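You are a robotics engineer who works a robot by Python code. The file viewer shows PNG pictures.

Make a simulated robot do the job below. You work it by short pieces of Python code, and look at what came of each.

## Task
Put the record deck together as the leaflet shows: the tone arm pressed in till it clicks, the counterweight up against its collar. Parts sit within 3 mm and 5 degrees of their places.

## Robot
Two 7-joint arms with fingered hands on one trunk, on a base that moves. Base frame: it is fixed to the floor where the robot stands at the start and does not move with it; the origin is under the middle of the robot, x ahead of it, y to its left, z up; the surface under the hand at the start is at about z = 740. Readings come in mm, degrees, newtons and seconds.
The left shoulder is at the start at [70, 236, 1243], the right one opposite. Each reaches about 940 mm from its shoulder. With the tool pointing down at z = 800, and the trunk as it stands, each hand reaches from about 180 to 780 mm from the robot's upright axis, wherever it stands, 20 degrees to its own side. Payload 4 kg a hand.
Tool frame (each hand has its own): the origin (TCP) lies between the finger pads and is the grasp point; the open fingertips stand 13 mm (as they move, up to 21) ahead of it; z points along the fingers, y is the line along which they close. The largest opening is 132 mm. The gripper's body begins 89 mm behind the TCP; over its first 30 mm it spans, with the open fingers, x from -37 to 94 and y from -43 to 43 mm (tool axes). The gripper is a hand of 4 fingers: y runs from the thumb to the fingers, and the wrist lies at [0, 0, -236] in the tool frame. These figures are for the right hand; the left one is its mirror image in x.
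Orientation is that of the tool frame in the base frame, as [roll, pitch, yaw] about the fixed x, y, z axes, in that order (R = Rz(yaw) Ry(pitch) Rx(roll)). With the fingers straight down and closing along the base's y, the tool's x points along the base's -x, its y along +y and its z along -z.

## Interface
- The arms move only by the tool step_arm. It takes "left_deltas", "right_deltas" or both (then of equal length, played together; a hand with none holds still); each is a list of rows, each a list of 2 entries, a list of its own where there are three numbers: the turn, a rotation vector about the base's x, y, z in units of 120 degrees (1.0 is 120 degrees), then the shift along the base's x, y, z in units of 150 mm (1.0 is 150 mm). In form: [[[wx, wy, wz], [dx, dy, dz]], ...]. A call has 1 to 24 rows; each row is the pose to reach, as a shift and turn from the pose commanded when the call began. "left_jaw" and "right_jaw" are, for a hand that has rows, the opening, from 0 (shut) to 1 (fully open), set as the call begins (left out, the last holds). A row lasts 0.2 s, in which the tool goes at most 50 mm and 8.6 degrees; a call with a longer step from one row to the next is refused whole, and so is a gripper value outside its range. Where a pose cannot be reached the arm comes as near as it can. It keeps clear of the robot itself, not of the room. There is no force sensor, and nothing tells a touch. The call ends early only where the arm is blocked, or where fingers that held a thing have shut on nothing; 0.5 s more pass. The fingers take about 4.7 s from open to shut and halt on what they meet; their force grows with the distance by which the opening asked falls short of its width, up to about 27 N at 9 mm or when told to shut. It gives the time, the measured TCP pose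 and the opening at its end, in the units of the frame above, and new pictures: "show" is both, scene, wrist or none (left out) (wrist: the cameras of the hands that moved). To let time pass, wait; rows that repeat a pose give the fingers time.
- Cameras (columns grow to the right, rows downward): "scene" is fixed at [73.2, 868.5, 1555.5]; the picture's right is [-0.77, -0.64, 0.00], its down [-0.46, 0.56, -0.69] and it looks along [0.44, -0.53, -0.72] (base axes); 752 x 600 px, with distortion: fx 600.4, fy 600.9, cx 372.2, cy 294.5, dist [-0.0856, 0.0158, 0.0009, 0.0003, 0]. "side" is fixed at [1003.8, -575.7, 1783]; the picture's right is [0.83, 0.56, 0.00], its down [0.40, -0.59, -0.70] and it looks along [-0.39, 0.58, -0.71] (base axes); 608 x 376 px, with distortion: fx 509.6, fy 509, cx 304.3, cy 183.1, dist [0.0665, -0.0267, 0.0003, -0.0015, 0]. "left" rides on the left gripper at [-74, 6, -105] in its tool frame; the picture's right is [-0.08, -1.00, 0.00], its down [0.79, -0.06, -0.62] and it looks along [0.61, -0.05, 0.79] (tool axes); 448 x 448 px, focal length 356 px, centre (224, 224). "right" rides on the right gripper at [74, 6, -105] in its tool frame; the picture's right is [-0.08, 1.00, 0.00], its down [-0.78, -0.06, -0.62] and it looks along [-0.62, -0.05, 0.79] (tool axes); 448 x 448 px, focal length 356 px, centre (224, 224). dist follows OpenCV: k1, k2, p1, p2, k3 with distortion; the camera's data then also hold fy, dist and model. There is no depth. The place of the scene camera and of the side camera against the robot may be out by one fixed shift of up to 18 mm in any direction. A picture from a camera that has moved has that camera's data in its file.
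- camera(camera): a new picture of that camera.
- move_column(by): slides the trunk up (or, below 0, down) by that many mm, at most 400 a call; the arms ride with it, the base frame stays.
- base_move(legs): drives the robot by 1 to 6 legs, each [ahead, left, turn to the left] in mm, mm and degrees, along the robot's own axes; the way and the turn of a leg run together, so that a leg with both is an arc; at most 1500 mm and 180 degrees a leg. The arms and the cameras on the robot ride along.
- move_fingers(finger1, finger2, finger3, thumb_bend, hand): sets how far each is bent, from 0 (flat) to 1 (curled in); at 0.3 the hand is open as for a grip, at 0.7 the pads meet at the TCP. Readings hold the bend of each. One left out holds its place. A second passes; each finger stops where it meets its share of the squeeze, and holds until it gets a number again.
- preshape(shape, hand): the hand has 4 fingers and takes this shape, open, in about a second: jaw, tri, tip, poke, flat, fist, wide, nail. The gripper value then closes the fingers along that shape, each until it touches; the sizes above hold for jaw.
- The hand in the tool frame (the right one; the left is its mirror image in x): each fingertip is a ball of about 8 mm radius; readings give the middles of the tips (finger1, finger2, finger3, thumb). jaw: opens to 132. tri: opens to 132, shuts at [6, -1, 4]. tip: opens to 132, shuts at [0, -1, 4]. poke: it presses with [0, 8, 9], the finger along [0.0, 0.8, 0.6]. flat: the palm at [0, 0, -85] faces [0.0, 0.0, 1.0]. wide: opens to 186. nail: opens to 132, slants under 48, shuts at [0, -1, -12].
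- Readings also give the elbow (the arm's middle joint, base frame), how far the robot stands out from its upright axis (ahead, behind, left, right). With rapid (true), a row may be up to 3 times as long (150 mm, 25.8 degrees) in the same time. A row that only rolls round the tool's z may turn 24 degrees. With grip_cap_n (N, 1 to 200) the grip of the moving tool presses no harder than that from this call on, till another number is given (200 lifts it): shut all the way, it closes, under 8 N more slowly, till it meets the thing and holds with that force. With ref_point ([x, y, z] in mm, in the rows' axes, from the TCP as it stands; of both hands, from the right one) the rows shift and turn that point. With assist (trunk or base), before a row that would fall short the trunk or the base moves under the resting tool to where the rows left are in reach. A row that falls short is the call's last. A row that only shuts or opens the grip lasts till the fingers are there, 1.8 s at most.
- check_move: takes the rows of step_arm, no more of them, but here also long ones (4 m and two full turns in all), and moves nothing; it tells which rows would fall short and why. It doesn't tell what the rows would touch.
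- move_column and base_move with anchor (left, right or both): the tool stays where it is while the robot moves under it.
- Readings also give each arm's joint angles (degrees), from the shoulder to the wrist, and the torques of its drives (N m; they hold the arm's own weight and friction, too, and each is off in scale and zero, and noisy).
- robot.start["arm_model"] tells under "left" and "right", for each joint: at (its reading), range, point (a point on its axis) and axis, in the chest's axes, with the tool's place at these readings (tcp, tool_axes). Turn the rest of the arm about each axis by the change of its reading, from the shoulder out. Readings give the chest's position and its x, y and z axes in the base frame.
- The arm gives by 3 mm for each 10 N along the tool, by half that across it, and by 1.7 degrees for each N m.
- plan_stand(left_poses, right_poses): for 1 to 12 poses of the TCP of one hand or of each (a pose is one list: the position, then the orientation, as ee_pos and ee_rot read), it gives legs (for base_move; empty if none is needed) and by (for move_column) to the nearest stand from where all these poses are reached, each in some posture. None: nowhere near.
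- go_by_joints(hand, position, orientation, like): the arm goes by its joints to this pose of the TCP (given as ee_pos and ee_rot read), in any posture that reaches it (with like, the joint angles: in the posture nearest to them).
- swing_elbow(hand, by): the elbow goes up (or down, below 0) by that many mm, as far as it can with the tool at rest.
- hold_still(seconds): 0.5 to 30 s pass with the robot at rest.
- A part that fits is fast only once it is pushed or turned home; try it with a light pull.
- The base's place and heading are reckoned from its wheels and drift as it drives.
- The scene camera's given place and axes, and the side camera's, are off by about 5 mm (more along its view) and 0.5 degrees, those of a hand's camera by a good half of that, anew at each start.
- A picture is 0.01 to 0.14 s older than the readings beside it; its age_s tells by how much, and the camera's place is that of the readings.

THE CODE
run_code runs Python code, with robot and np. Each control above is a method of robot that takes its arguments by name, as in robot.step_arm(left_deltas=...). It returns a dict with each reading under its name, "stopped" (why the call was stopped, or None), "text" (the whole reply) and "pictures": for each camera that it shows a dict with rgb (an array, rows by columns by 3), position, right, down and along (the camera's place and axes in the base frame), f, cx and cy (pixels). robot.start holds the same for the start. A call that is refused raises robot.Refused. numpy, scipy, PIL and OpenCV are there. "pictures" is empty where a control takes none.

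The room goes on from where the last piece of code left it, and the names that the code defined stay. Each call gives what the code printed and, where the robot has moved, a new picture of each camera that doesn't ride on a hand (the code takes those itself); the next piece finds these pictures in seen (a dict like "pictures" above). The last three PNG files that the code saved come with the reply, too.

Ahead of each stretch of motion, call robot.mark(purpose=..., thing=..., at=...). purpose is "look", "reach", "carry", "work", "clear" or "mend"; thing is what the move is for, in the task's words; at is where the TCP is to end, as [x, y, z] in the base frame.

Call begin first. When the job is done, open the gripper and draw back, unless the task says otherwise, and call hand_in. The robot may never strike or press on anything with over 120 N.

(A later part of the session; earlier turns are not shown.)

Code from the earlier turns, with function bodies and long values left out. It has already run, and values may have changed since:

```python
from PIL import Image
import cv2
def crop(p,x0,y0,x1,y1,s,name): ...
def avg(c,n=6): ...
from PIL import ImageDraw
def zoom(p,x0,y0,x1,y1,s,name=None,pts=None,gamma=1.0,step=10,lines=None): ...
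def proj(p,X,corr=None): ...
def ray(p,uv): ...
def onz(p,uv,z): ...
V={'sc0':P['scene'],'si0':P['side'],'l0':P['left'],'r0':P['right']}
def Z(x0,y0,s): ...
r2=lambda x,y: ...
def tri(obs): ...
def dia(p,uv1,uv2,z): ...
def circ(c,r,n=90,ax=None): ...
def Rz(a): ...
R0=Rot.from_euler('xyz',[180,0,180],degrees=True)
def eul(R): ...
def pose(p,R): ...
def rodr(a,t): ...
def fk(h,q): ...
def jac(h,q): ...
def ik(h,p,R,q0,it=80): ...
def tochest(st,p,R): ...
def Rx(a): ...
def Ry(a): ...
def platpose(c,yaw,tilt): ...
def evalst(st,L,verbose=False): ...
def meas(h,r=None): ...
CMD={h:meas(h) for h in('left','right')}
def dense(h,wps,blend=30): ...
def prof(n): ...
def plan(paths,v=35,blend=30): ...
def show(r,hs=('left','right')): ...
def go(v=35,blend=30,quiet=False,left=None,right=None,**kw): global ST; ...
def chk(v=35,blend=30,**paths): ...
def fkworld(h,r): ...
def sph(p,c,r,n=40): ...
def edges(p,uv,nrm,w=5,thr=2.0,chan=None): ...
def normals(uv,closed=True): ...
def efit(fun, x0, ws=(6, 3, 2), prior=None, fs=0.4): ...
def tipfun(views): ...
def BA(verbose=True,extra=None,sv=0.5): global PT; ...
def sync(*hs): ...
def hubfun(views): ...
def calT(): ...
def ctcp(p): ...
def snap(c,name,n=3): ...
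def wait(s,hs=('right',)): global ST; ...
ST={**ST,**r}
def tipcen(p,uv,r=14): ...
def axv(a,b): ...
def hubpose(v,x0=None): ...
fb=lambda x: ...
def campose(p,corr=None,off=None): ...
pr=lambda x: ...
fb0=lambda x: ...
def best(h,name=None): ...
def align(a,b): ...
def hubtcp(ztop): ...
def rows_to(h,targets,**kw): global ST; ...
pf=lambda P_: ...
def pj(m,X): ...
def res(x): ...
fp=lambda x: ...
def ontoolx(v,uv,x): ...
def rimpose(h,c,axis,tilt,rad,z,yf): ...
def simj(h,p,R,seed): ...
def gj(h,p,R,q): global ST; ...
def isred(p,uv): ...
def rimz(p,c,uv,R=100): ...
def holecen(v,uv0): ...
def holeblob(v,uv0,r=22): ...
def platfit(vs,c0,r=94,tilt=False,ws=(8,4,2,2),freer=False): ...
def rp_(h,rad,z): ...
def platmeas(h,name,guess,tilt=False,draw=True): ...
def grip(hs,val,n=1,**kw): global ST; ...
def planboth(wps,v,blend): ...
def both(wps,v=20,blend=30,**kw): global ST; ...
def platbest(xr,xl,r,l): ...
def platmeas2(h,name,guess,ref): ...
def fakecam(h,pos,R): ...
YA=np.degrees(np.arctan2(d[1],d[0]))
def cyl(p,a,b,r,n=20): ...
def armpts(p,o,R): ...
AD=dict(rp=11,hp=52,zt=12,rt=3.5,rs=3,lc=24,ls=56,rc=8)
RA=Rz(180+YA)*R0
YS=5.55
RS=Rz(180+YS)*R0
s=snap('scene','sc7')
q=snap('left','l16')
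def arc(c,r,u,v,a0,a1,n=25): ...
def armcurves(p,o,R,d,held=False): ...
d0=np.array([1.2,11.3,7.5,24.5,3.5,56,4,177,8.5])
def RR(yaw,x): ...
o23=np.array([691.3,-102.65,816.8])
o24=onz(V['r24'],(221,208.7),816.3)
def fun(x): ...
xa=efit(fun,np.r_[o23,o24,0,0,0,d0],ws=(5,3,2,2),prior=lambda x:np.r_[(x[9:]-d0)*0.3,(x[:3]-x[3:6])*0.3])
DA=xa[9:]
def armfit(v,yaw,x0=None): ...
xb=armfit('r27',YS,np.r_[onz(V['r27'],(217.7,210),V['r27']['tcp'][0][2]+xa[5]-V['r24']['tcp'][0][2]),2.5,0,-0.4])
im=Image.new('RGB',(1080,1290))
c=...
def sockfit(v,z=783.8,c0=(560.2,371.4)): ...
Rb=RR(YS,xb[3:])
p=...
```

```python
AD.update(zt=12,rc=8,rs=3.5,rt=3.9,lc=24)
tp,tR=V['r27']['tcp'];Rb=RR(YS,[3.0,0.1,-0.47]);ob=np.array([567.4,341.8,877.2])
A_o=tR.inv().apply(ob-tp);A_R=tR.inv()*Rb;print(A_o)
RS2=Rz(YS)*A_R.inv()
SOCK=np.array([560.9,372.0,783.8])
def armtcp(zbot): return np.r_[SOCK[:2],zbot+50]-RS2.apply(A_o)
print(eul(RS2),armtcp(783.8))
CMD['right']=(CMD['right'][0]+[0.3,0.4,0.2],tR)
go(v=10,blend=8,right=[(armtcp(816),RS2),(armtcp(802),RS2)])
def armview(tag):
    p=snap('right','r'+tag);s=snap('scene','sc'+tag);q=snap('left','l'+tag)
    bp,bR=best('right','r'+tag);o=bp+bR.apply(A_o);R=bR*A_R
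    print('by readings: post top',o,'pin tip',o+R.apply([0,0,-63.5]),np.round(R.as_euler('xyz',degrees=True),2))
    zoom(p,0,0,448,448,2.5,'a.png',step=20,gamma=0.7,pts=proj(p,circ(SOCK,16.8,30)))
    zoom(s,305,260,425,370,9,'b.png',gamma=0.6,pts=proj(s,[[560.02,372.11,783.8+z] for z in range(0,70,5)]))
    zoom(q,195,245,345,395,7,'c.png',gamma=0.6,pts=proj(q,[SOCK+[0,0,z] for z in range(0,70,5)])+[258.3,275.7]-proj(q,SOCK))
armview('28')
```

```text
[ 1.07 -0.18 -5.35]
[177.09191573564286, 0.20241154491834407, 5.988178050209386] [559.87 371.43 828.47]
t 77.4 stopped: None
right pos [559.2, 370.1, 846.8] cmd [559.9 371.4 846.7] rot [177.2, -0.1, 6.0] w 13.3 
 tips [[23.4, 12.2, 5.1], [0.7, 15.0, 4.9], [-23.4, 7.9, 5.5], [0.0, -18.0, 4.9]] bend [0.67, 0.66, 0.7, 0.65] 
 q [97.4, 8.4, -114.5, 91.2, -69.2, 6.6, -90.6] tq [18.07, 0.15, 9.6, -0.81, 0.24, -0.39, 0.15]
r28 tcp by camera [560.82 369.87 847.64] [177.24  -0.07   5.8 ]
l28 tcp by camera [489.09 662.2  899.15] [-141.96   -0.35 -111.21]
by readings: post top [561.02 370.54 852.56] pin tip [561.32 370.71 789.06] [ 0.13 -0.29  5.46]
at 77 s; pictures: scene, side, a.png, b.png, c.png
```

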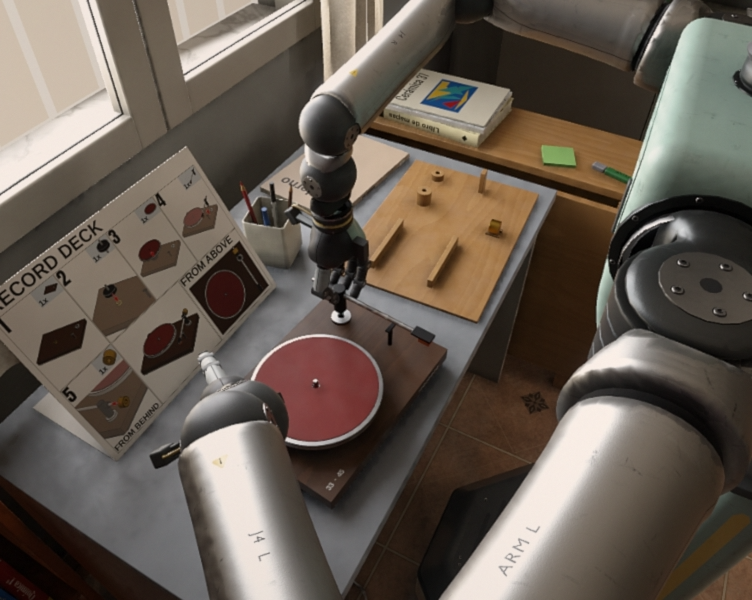

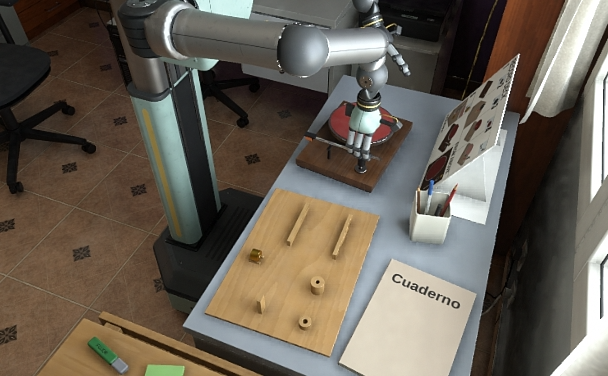

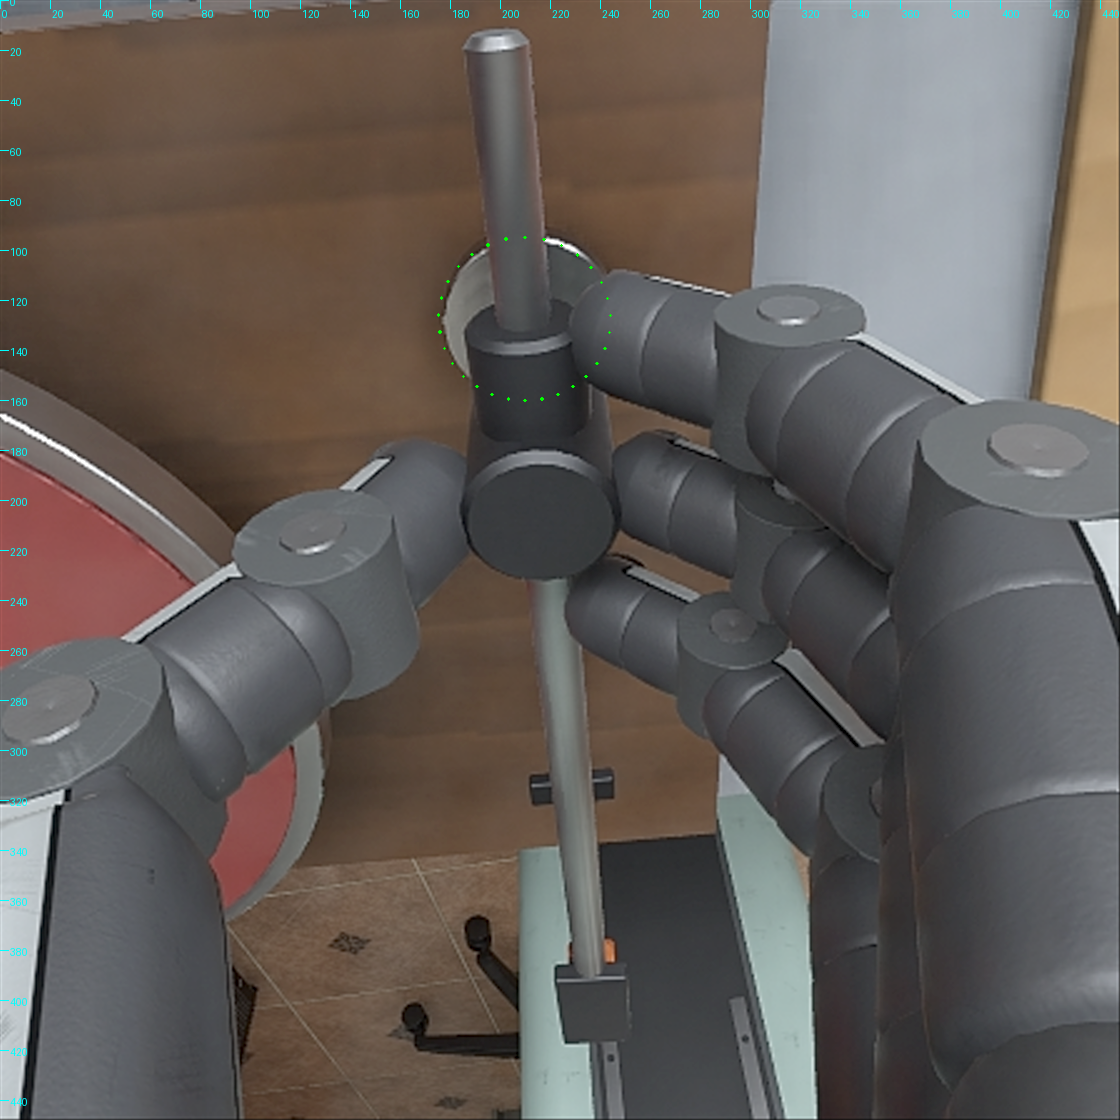

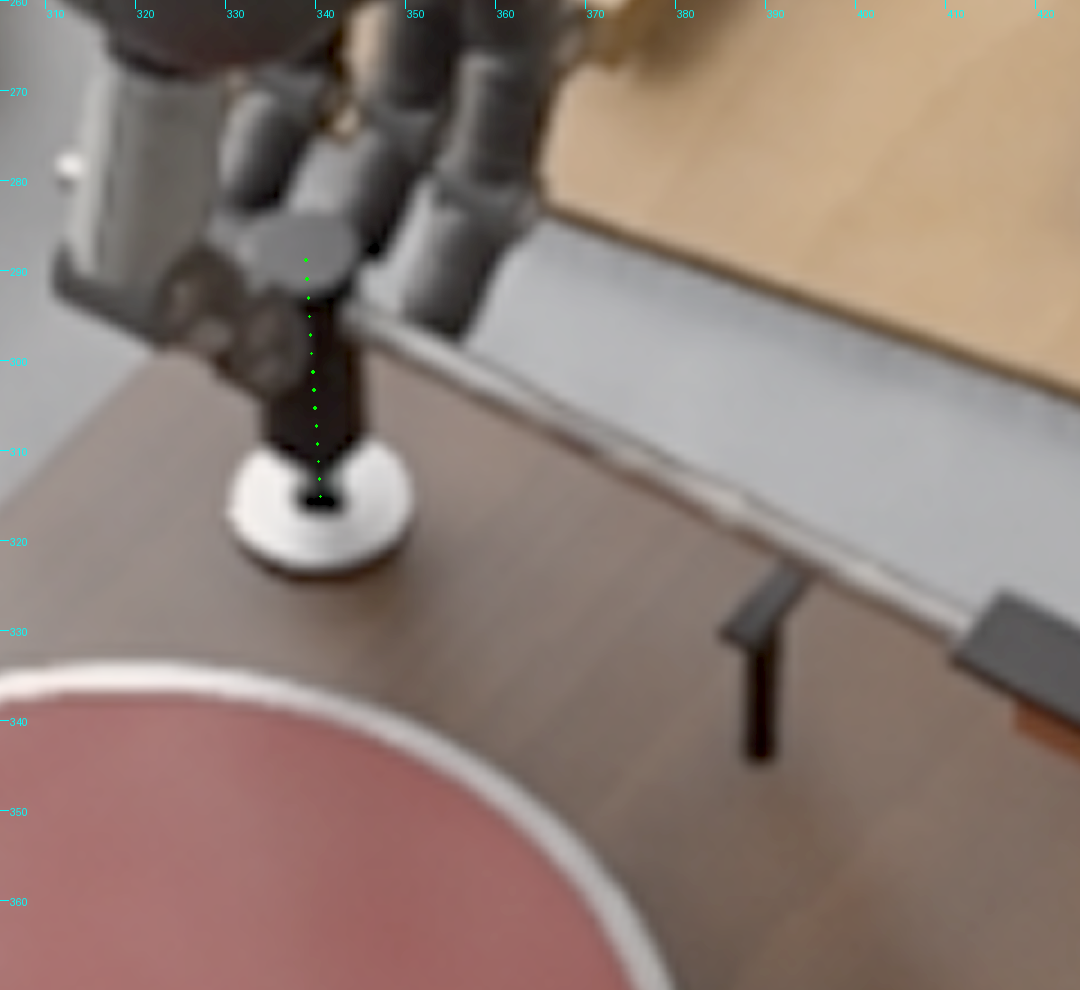

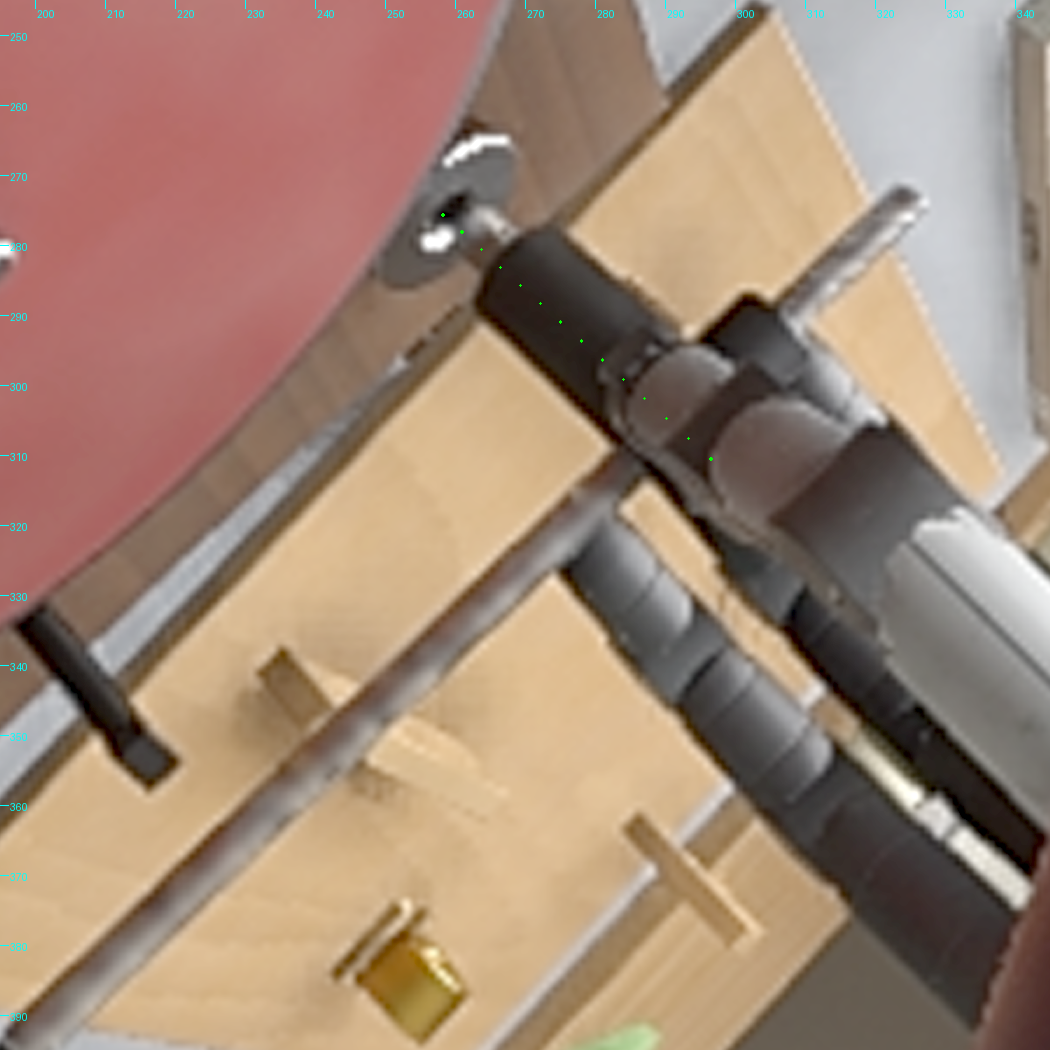

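```python
def force(h,ref,r=None):
    r=r or ST;J=jac(h,np.array(r[h+'_joint angles']));dt=np.array(r[h+'_joint torques'])-ref
    w=np.array([1,1,1,1,3,3,3]);F=np.linalg.lstsq((J[:3].T/1000)*w[:,None],-dt*w,rcond=None)[0]
    return np.array(r['chest axes']).T@F
REF=np.array([17.7,-0.4,9.65,-0.8,0.28,-0.37,0.15])
SOCK+= [-0.7,0.3,0]
robot.mark(purpose='work',thing='tone arm',at=armtcp(783.8).round(0).tolist())
go(v=3.5,blend=1,right=[(armtcp(800),RS2),(armtcp(783.5),RS2)])
print('F',force('right',REF));armview('29')
```

```text
t 79.2 stopped: None
right pos [558.6, 371.6, 830.9] cmd [559.2 371.7 828.2] rot [177.3, -0.2, 5.9] w 13.8 
 tips [[23.4, 12.2, 5.1], [0.3, 15.7, 4.4], [-23.4, 7.9, 5.5], [0.3, -18.2, 2.8]] bend [0.68, 0.66, 0.7, 0.65] 
 q [95.7, 7.7, -115.3, 89.8, -68.1, 5.3, -91.0] tq [13.62, -1.29, 7.49, -1.16, 0.69, -0.31, -0.05]
F [-0.08 -1.01  9.6 ]
r29 tcp by camera [559.56 370.31 830.56] [177.33  -0.21   5.85]
l29 tcp by camera [488.8  661.82 899.34] [-141.94   -0.33 -111.22]
by readings: post top [560.08 371.49 836.07] pin tip [560.5  371.79 772.57] [ 0.23 -0.41  5.44]
at 79 s; pictures: scene, side, a.png, b.png, c.png
```

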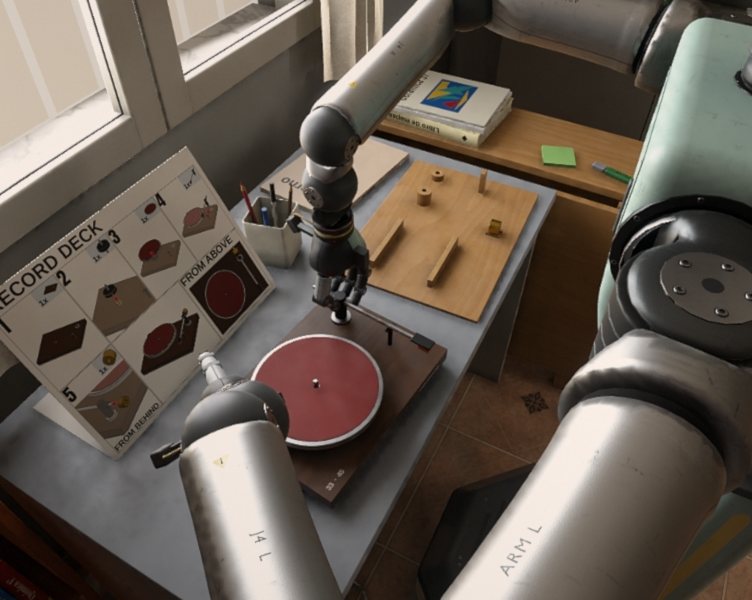

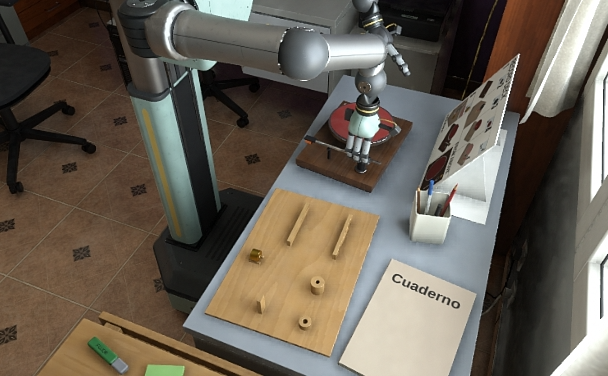

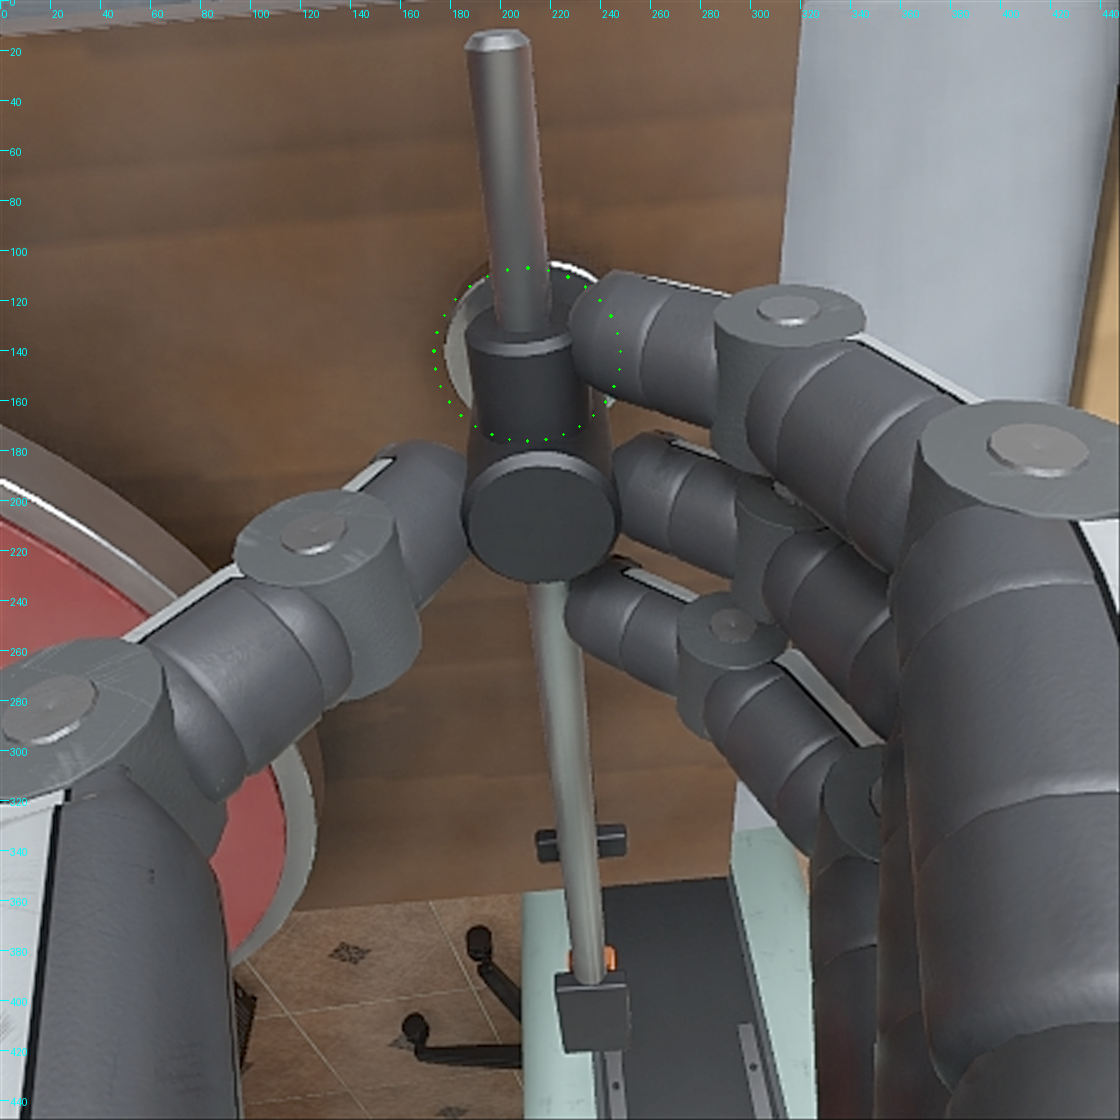

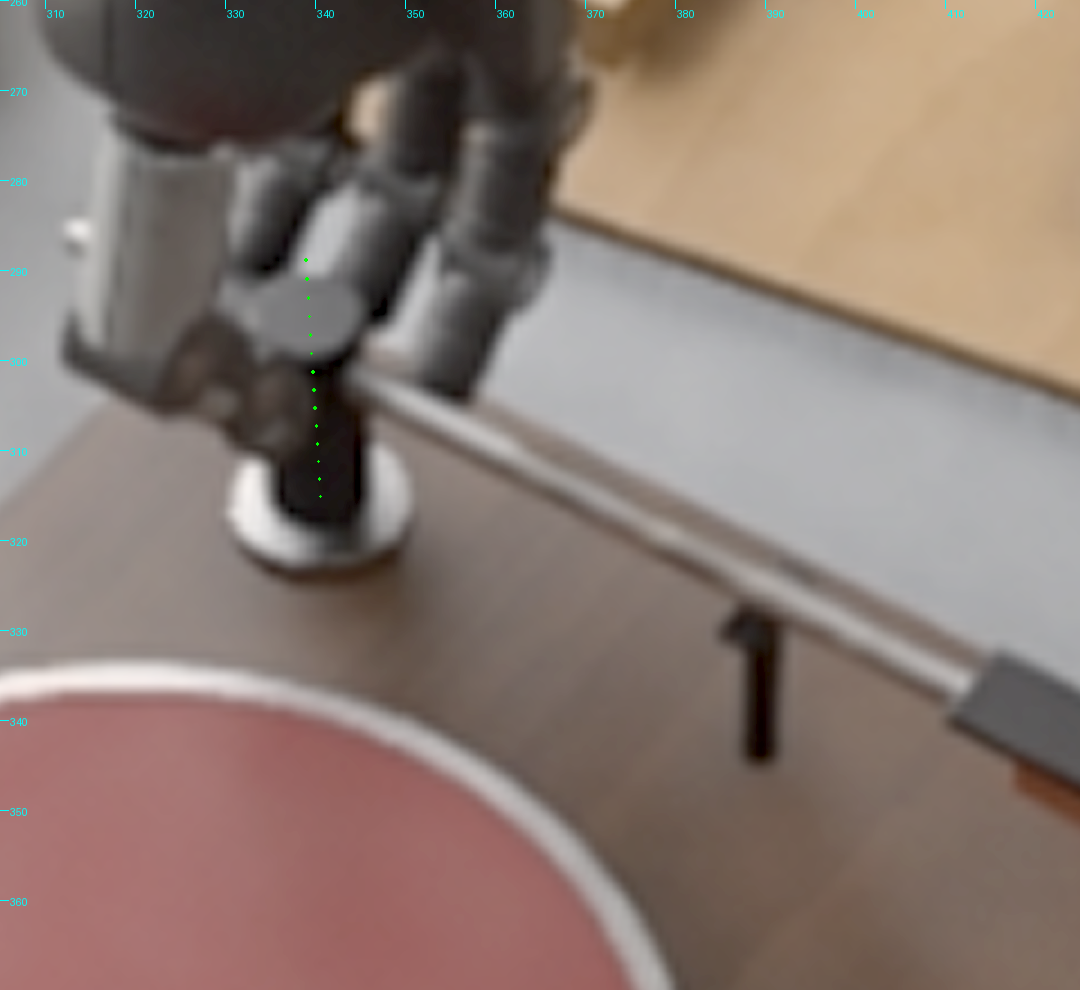

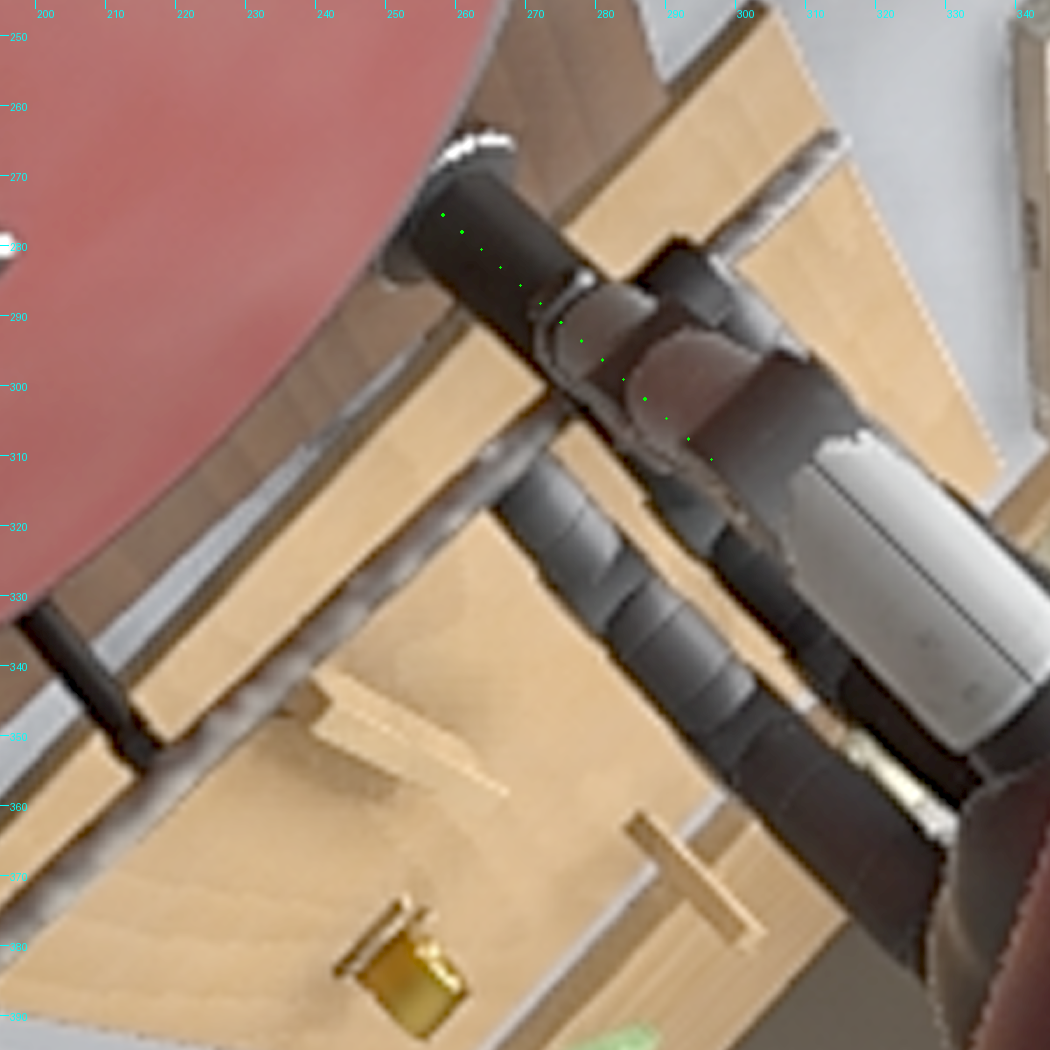

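```python
def track(v0,v1,uv,r=7,s=8,m=8):
    def patch(v,rr):
        M=np.float32([[s,0,-(uv[0]-rr)*s],[0,s,-(uv[1]-rr)*s]]);return cv2.warpAffine(V[v]['rgb'],M,(2*rr*s,2*rr*s),flags=cv2.INTER_CUBIC)
    R_=cv2.matchTemplate(patch(v1,r+m),patch(v0,r),cv2.TM_CCOEFF_NORMED);_,mx,_,l=cv2.minMaxLoc(R_);return np.array(l)/s-m
def dz(v0,v1,uv,X,bg,r=5):
    d=track(v0,v1,uv,r)-np.mean([track(v0,v1,b,8) for b in bg],0);e=proj(V[v0],np.array(X)+[0,0,1])[0]-proj(V[v0],X)[0];return round(float(d@e/(e@e)),2)
def height(tag):
    print('dz collar',dz('l29','l'+tag,(290,281),[580,373,822],[(193,280),(302,247)]),'stub',dz('l29','l'+tag,(312,267),[614,377,822],[(193,280),(302,247)],4),'scene top',dz('sc29','sc'+tag,(339.5,297),[560,372,834],[(446,349)],4),'head',dz('sc29','sc'+tag,(424,341),[400,356,826],[(446,349)],12))
for i,z in enumerate((780.5,777.5)):
    rows_to('right',[armtcp(z+1.5),armtcp(z),armtcp(z)])
    F=force('right',REF);print('F',F);armview(str(30+i));height(str(30+i))
    if ST['stopped'] or F[2]>35: break
```

```text
t 79.9 stopped: None
right pos [560.4, 371.0, 830.8] cmd [559.2 371.7 825.2] rot [177.3, -0.3, 5.8] w 13.7 
 tips [[23.4, 12.2, 5.1], [0.3, 15.7, 4.4], [-23.4, 7.9, 5.5], [0.3, -18.2, 2.8]] bend [0.67, 0.66, 0.7, 0.65] 
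 q [95.6, 7.7, -115.4, 89.8, -68.0, 5.2, -91.1] tq [12.32, -1.1, 6.79, -0.91, 1.5, -0.22, 0.06]
F [-0.18 -2.89 13.74]
r30 tcp by camera [559.55 370.71 830.58] [177.3   -0.2    5.88]
l30 tcp by camera [488.73 662.22 899.56] [-141.99   -0.23 -111.14]
by readings: post top [560.97 371.39 836.03] pin tip [561.45 371.68 772.53] [ 0.21 -0.45  5.4 ]
dz collar 0.15 stub -0.01 scene top 0.9 head 1.25
t 80.6 stopped: None
right pos [560.3, 371.2, 830.4] cmd [559.2 371.7 822.2] rot [177.4, -0.3, 5.9] w 14.3 
 tips [[22.8, 12.0, 4.9], [0.3, 16.1, 5.0], [-23.4, 7.9, 5.5], [-0.1, -16.9, 2.8]] bend [0.67, 0.66, 0.7, 0.65] 
 q [95.6, 7.7, -115.4, 89.7, -68.0, 5.1, -91.2] tq [8.97, -2.01, 6.22, -0.58, 1.85, -0.19, 0.0]
F [ 0.31 -4.06 20.23]
r31 tcp by camera [559.51 370.8  830.16] [177.33  -0.29   5.86]
l31 tcp by camera [488.54 662.04 899.74] [-141.98   -0.21 -111.14]
by readings: post top [560.89 371.54 835.62] pin tip [561.41 371.89 772.12] [ 0.28 -0.5   5.44]
dz collar 0.3 stub -0.53 scene top 1.16 head 1.56
at 81 s; pictures: scene, side, a.png, b.png, c.png
```

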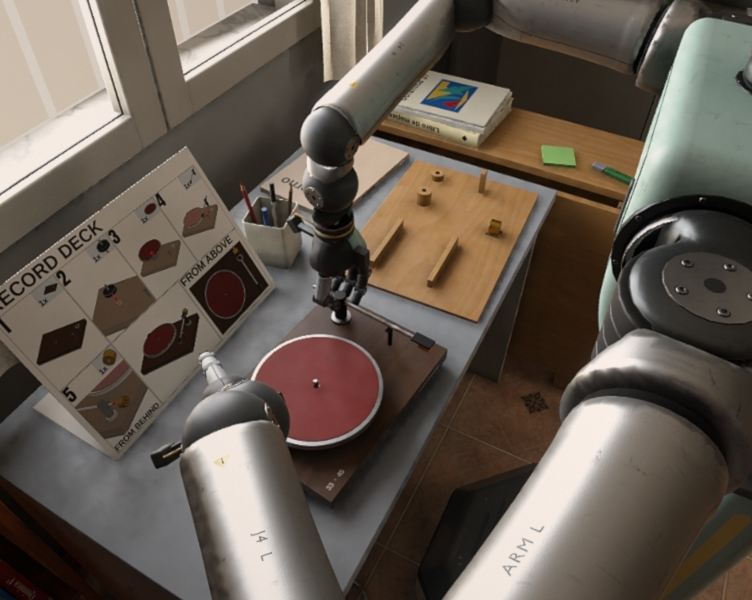

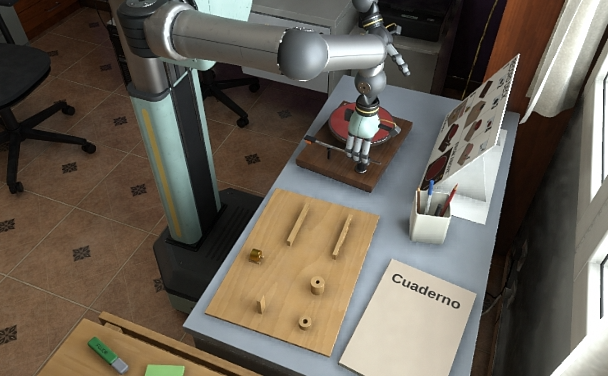

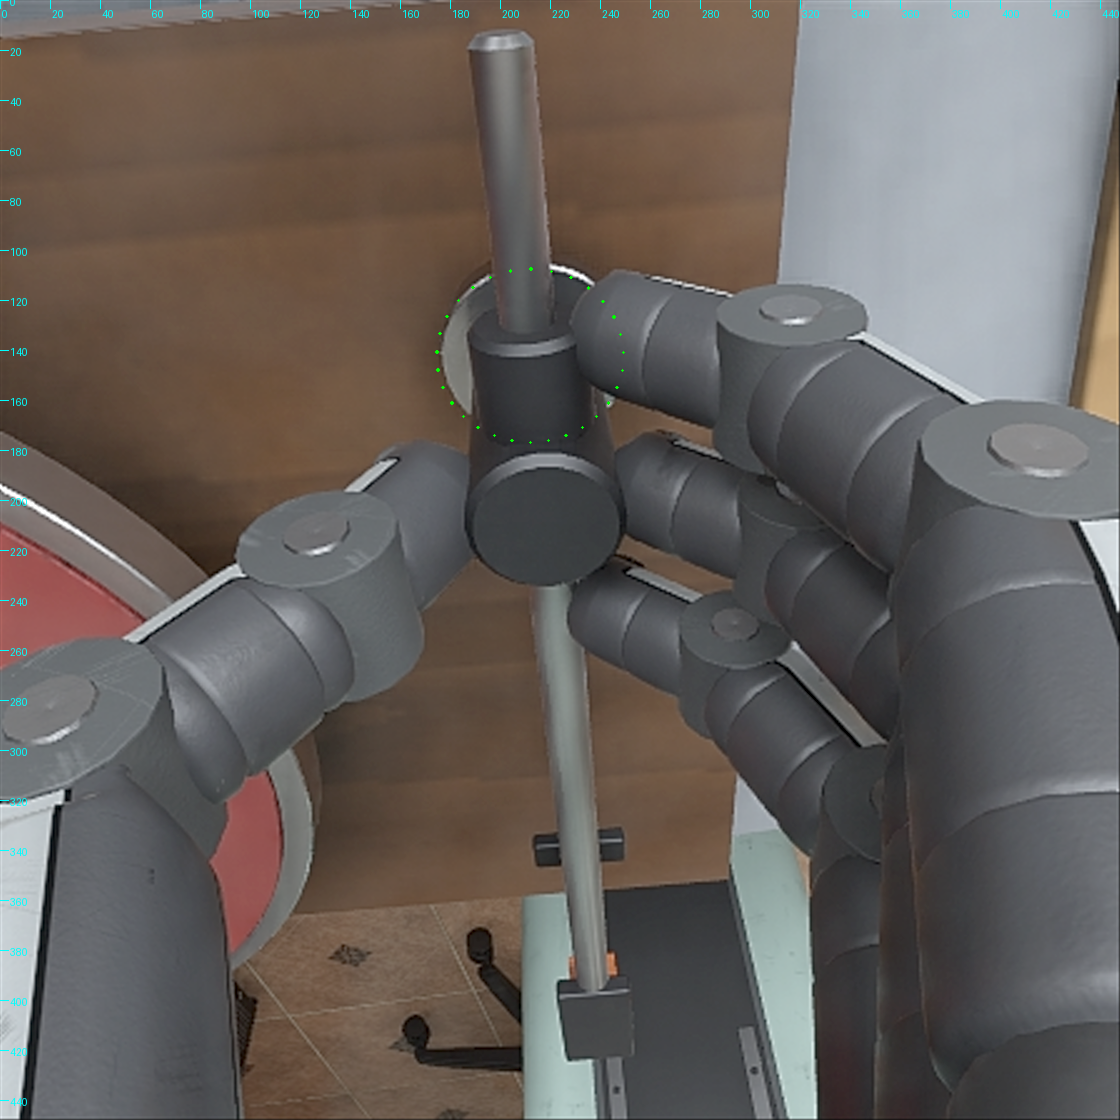

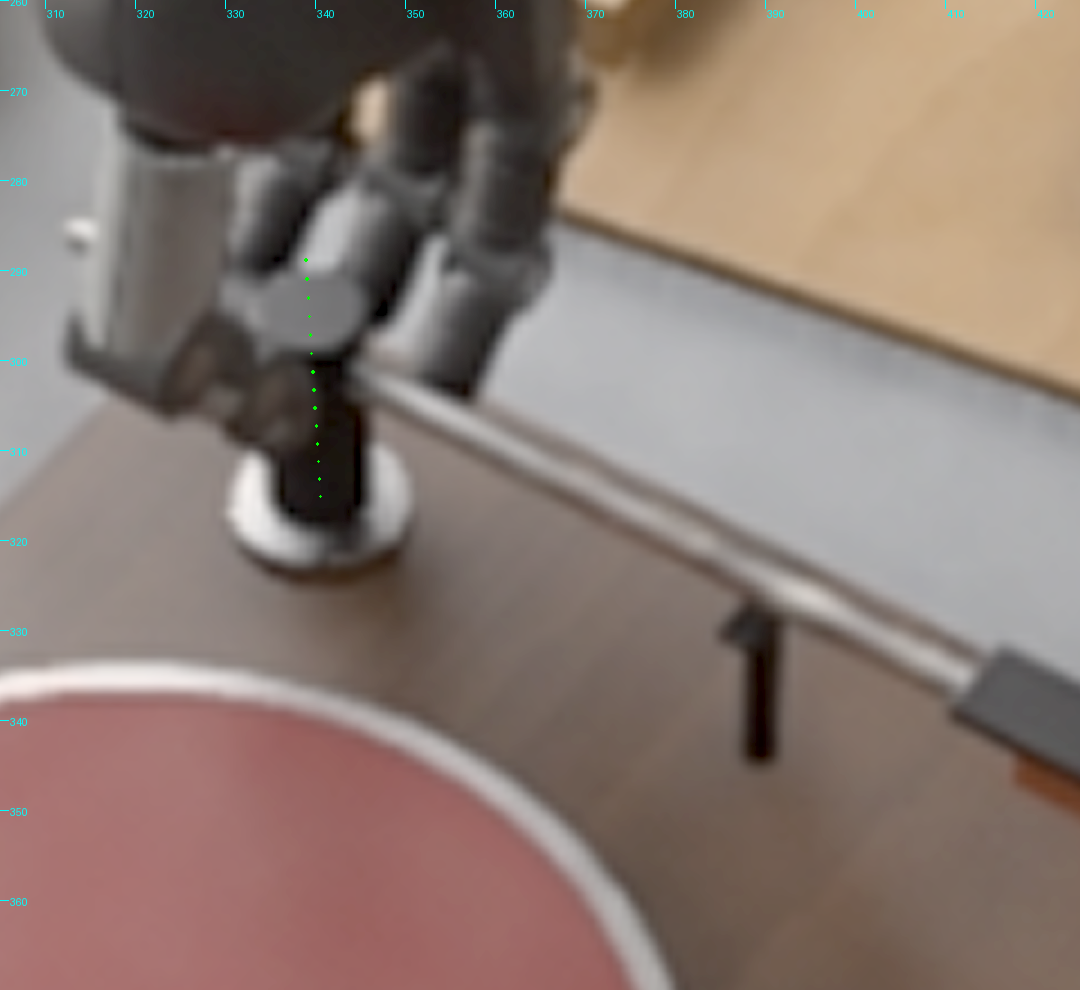

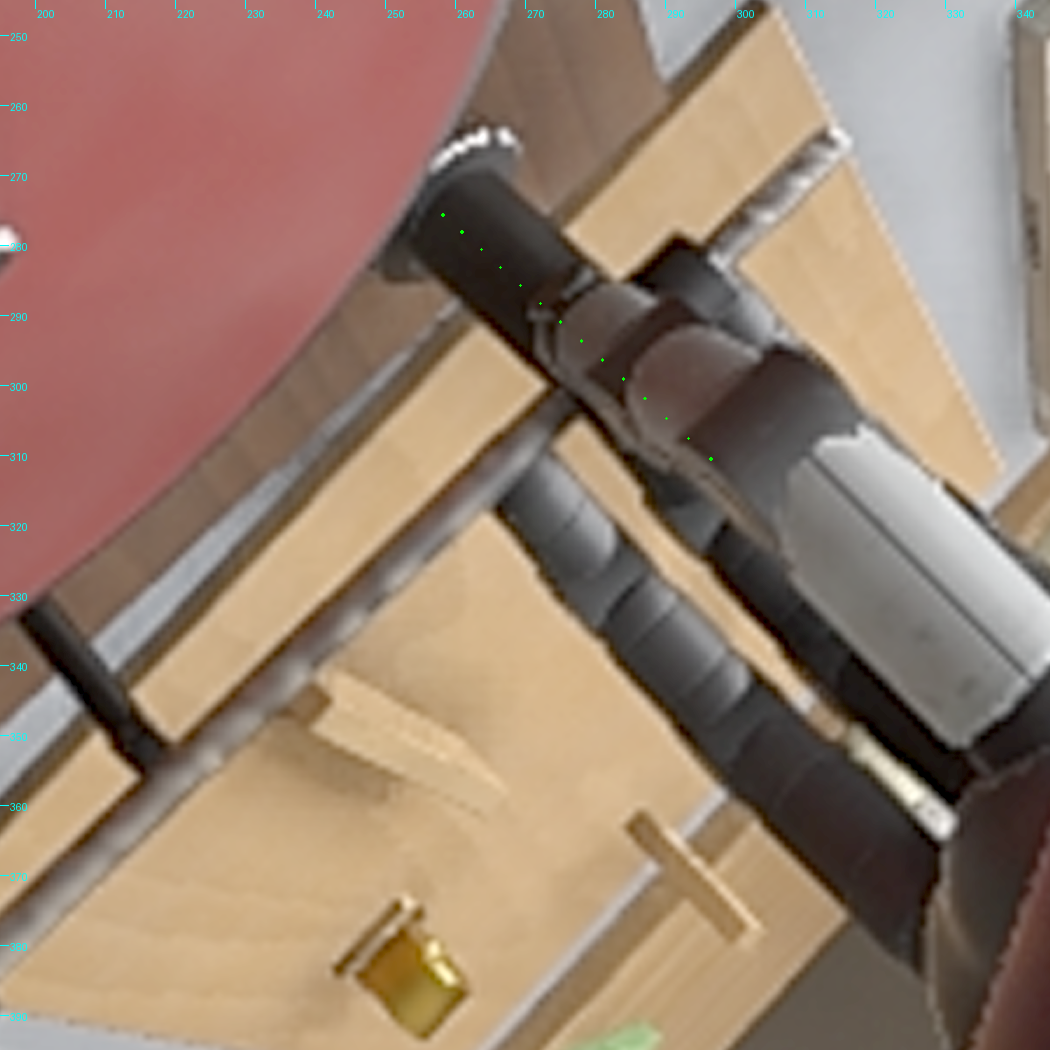

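```python
s2=snap('side','si31',6);s=snap('scene','sc31',6);q=snap('left','l31',6)
im=Image.new('RGB',(1500,1000))
im.paste(zoom(V['sc31'],425,145,450,190,20,gamma=0.7,step=5),(0,0));im.paste(zoom(V['sc5'],425,145,450,190,20,gamma=0.7,step=5),(500,0));im.paste(zoom(V['sc31'],328,283,353,328,20,gamma=0.5,step=5),(1000,0));im.save('a.png')
im=Image.new('RGB',(1500,1000))
im.paste(zoom(V['si31'],292,297,317,337,20,gamma=0.7,step=5),(0,0));im.paste(zoom(V['si7'],292,297,317,337,20,gamma=0.7,step=5),(500,0));im.paste(zoom(V['si31'],348,143,373,183,20,gamma=0.5,step=5),(1000,0));im.save('b.png')
def upright(v,c,w=150,h=80,s=9,g=0.5):
    p=V[v];X=Rz(YS).apply([1,0,0]);a,b=np.meshgrid(np.arange(w*s)/s,np.arange(h*s)/s)
    P_=np.array(c)+(30-a.reshape(-1,1))*X+(h-15-b.reshape(-1,1))*np.array([0,0,1]);uv=proj(p,P_).reshape(h*s,w*s,2).astype(np.float32)
    im=Image.fromarray((255*(cv2.remap(p['rgb'],uv[...,0],uv[...,1],cv2.INTER_CUBIC)/255.)**g).astype(np.uint8));d=ImageDraw.Draw(im)
    for z in range(-10,h-15,5): d.line([(0,(h-15-z)*s),(25,(h-15-z)*s)],fill=(0,255,255));d.text((27,(h-15-z)*s-5),str(z),fill=(0,255,255))
    return im
im=Image.new('RGB',(1350,1440));im.paste(upright('l28',[560.9,371.5,783.8]),(0,0));im.paste(upright('l31',[560.9,371.5,783.8]),(0,720));im.save('c.png')
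```

```text
l31 tcp by camera [488.54 662.04 899.74] [-141.98   -0.21 -111.14]
at 81 s; pictures: a.png, b.png, c.png
```

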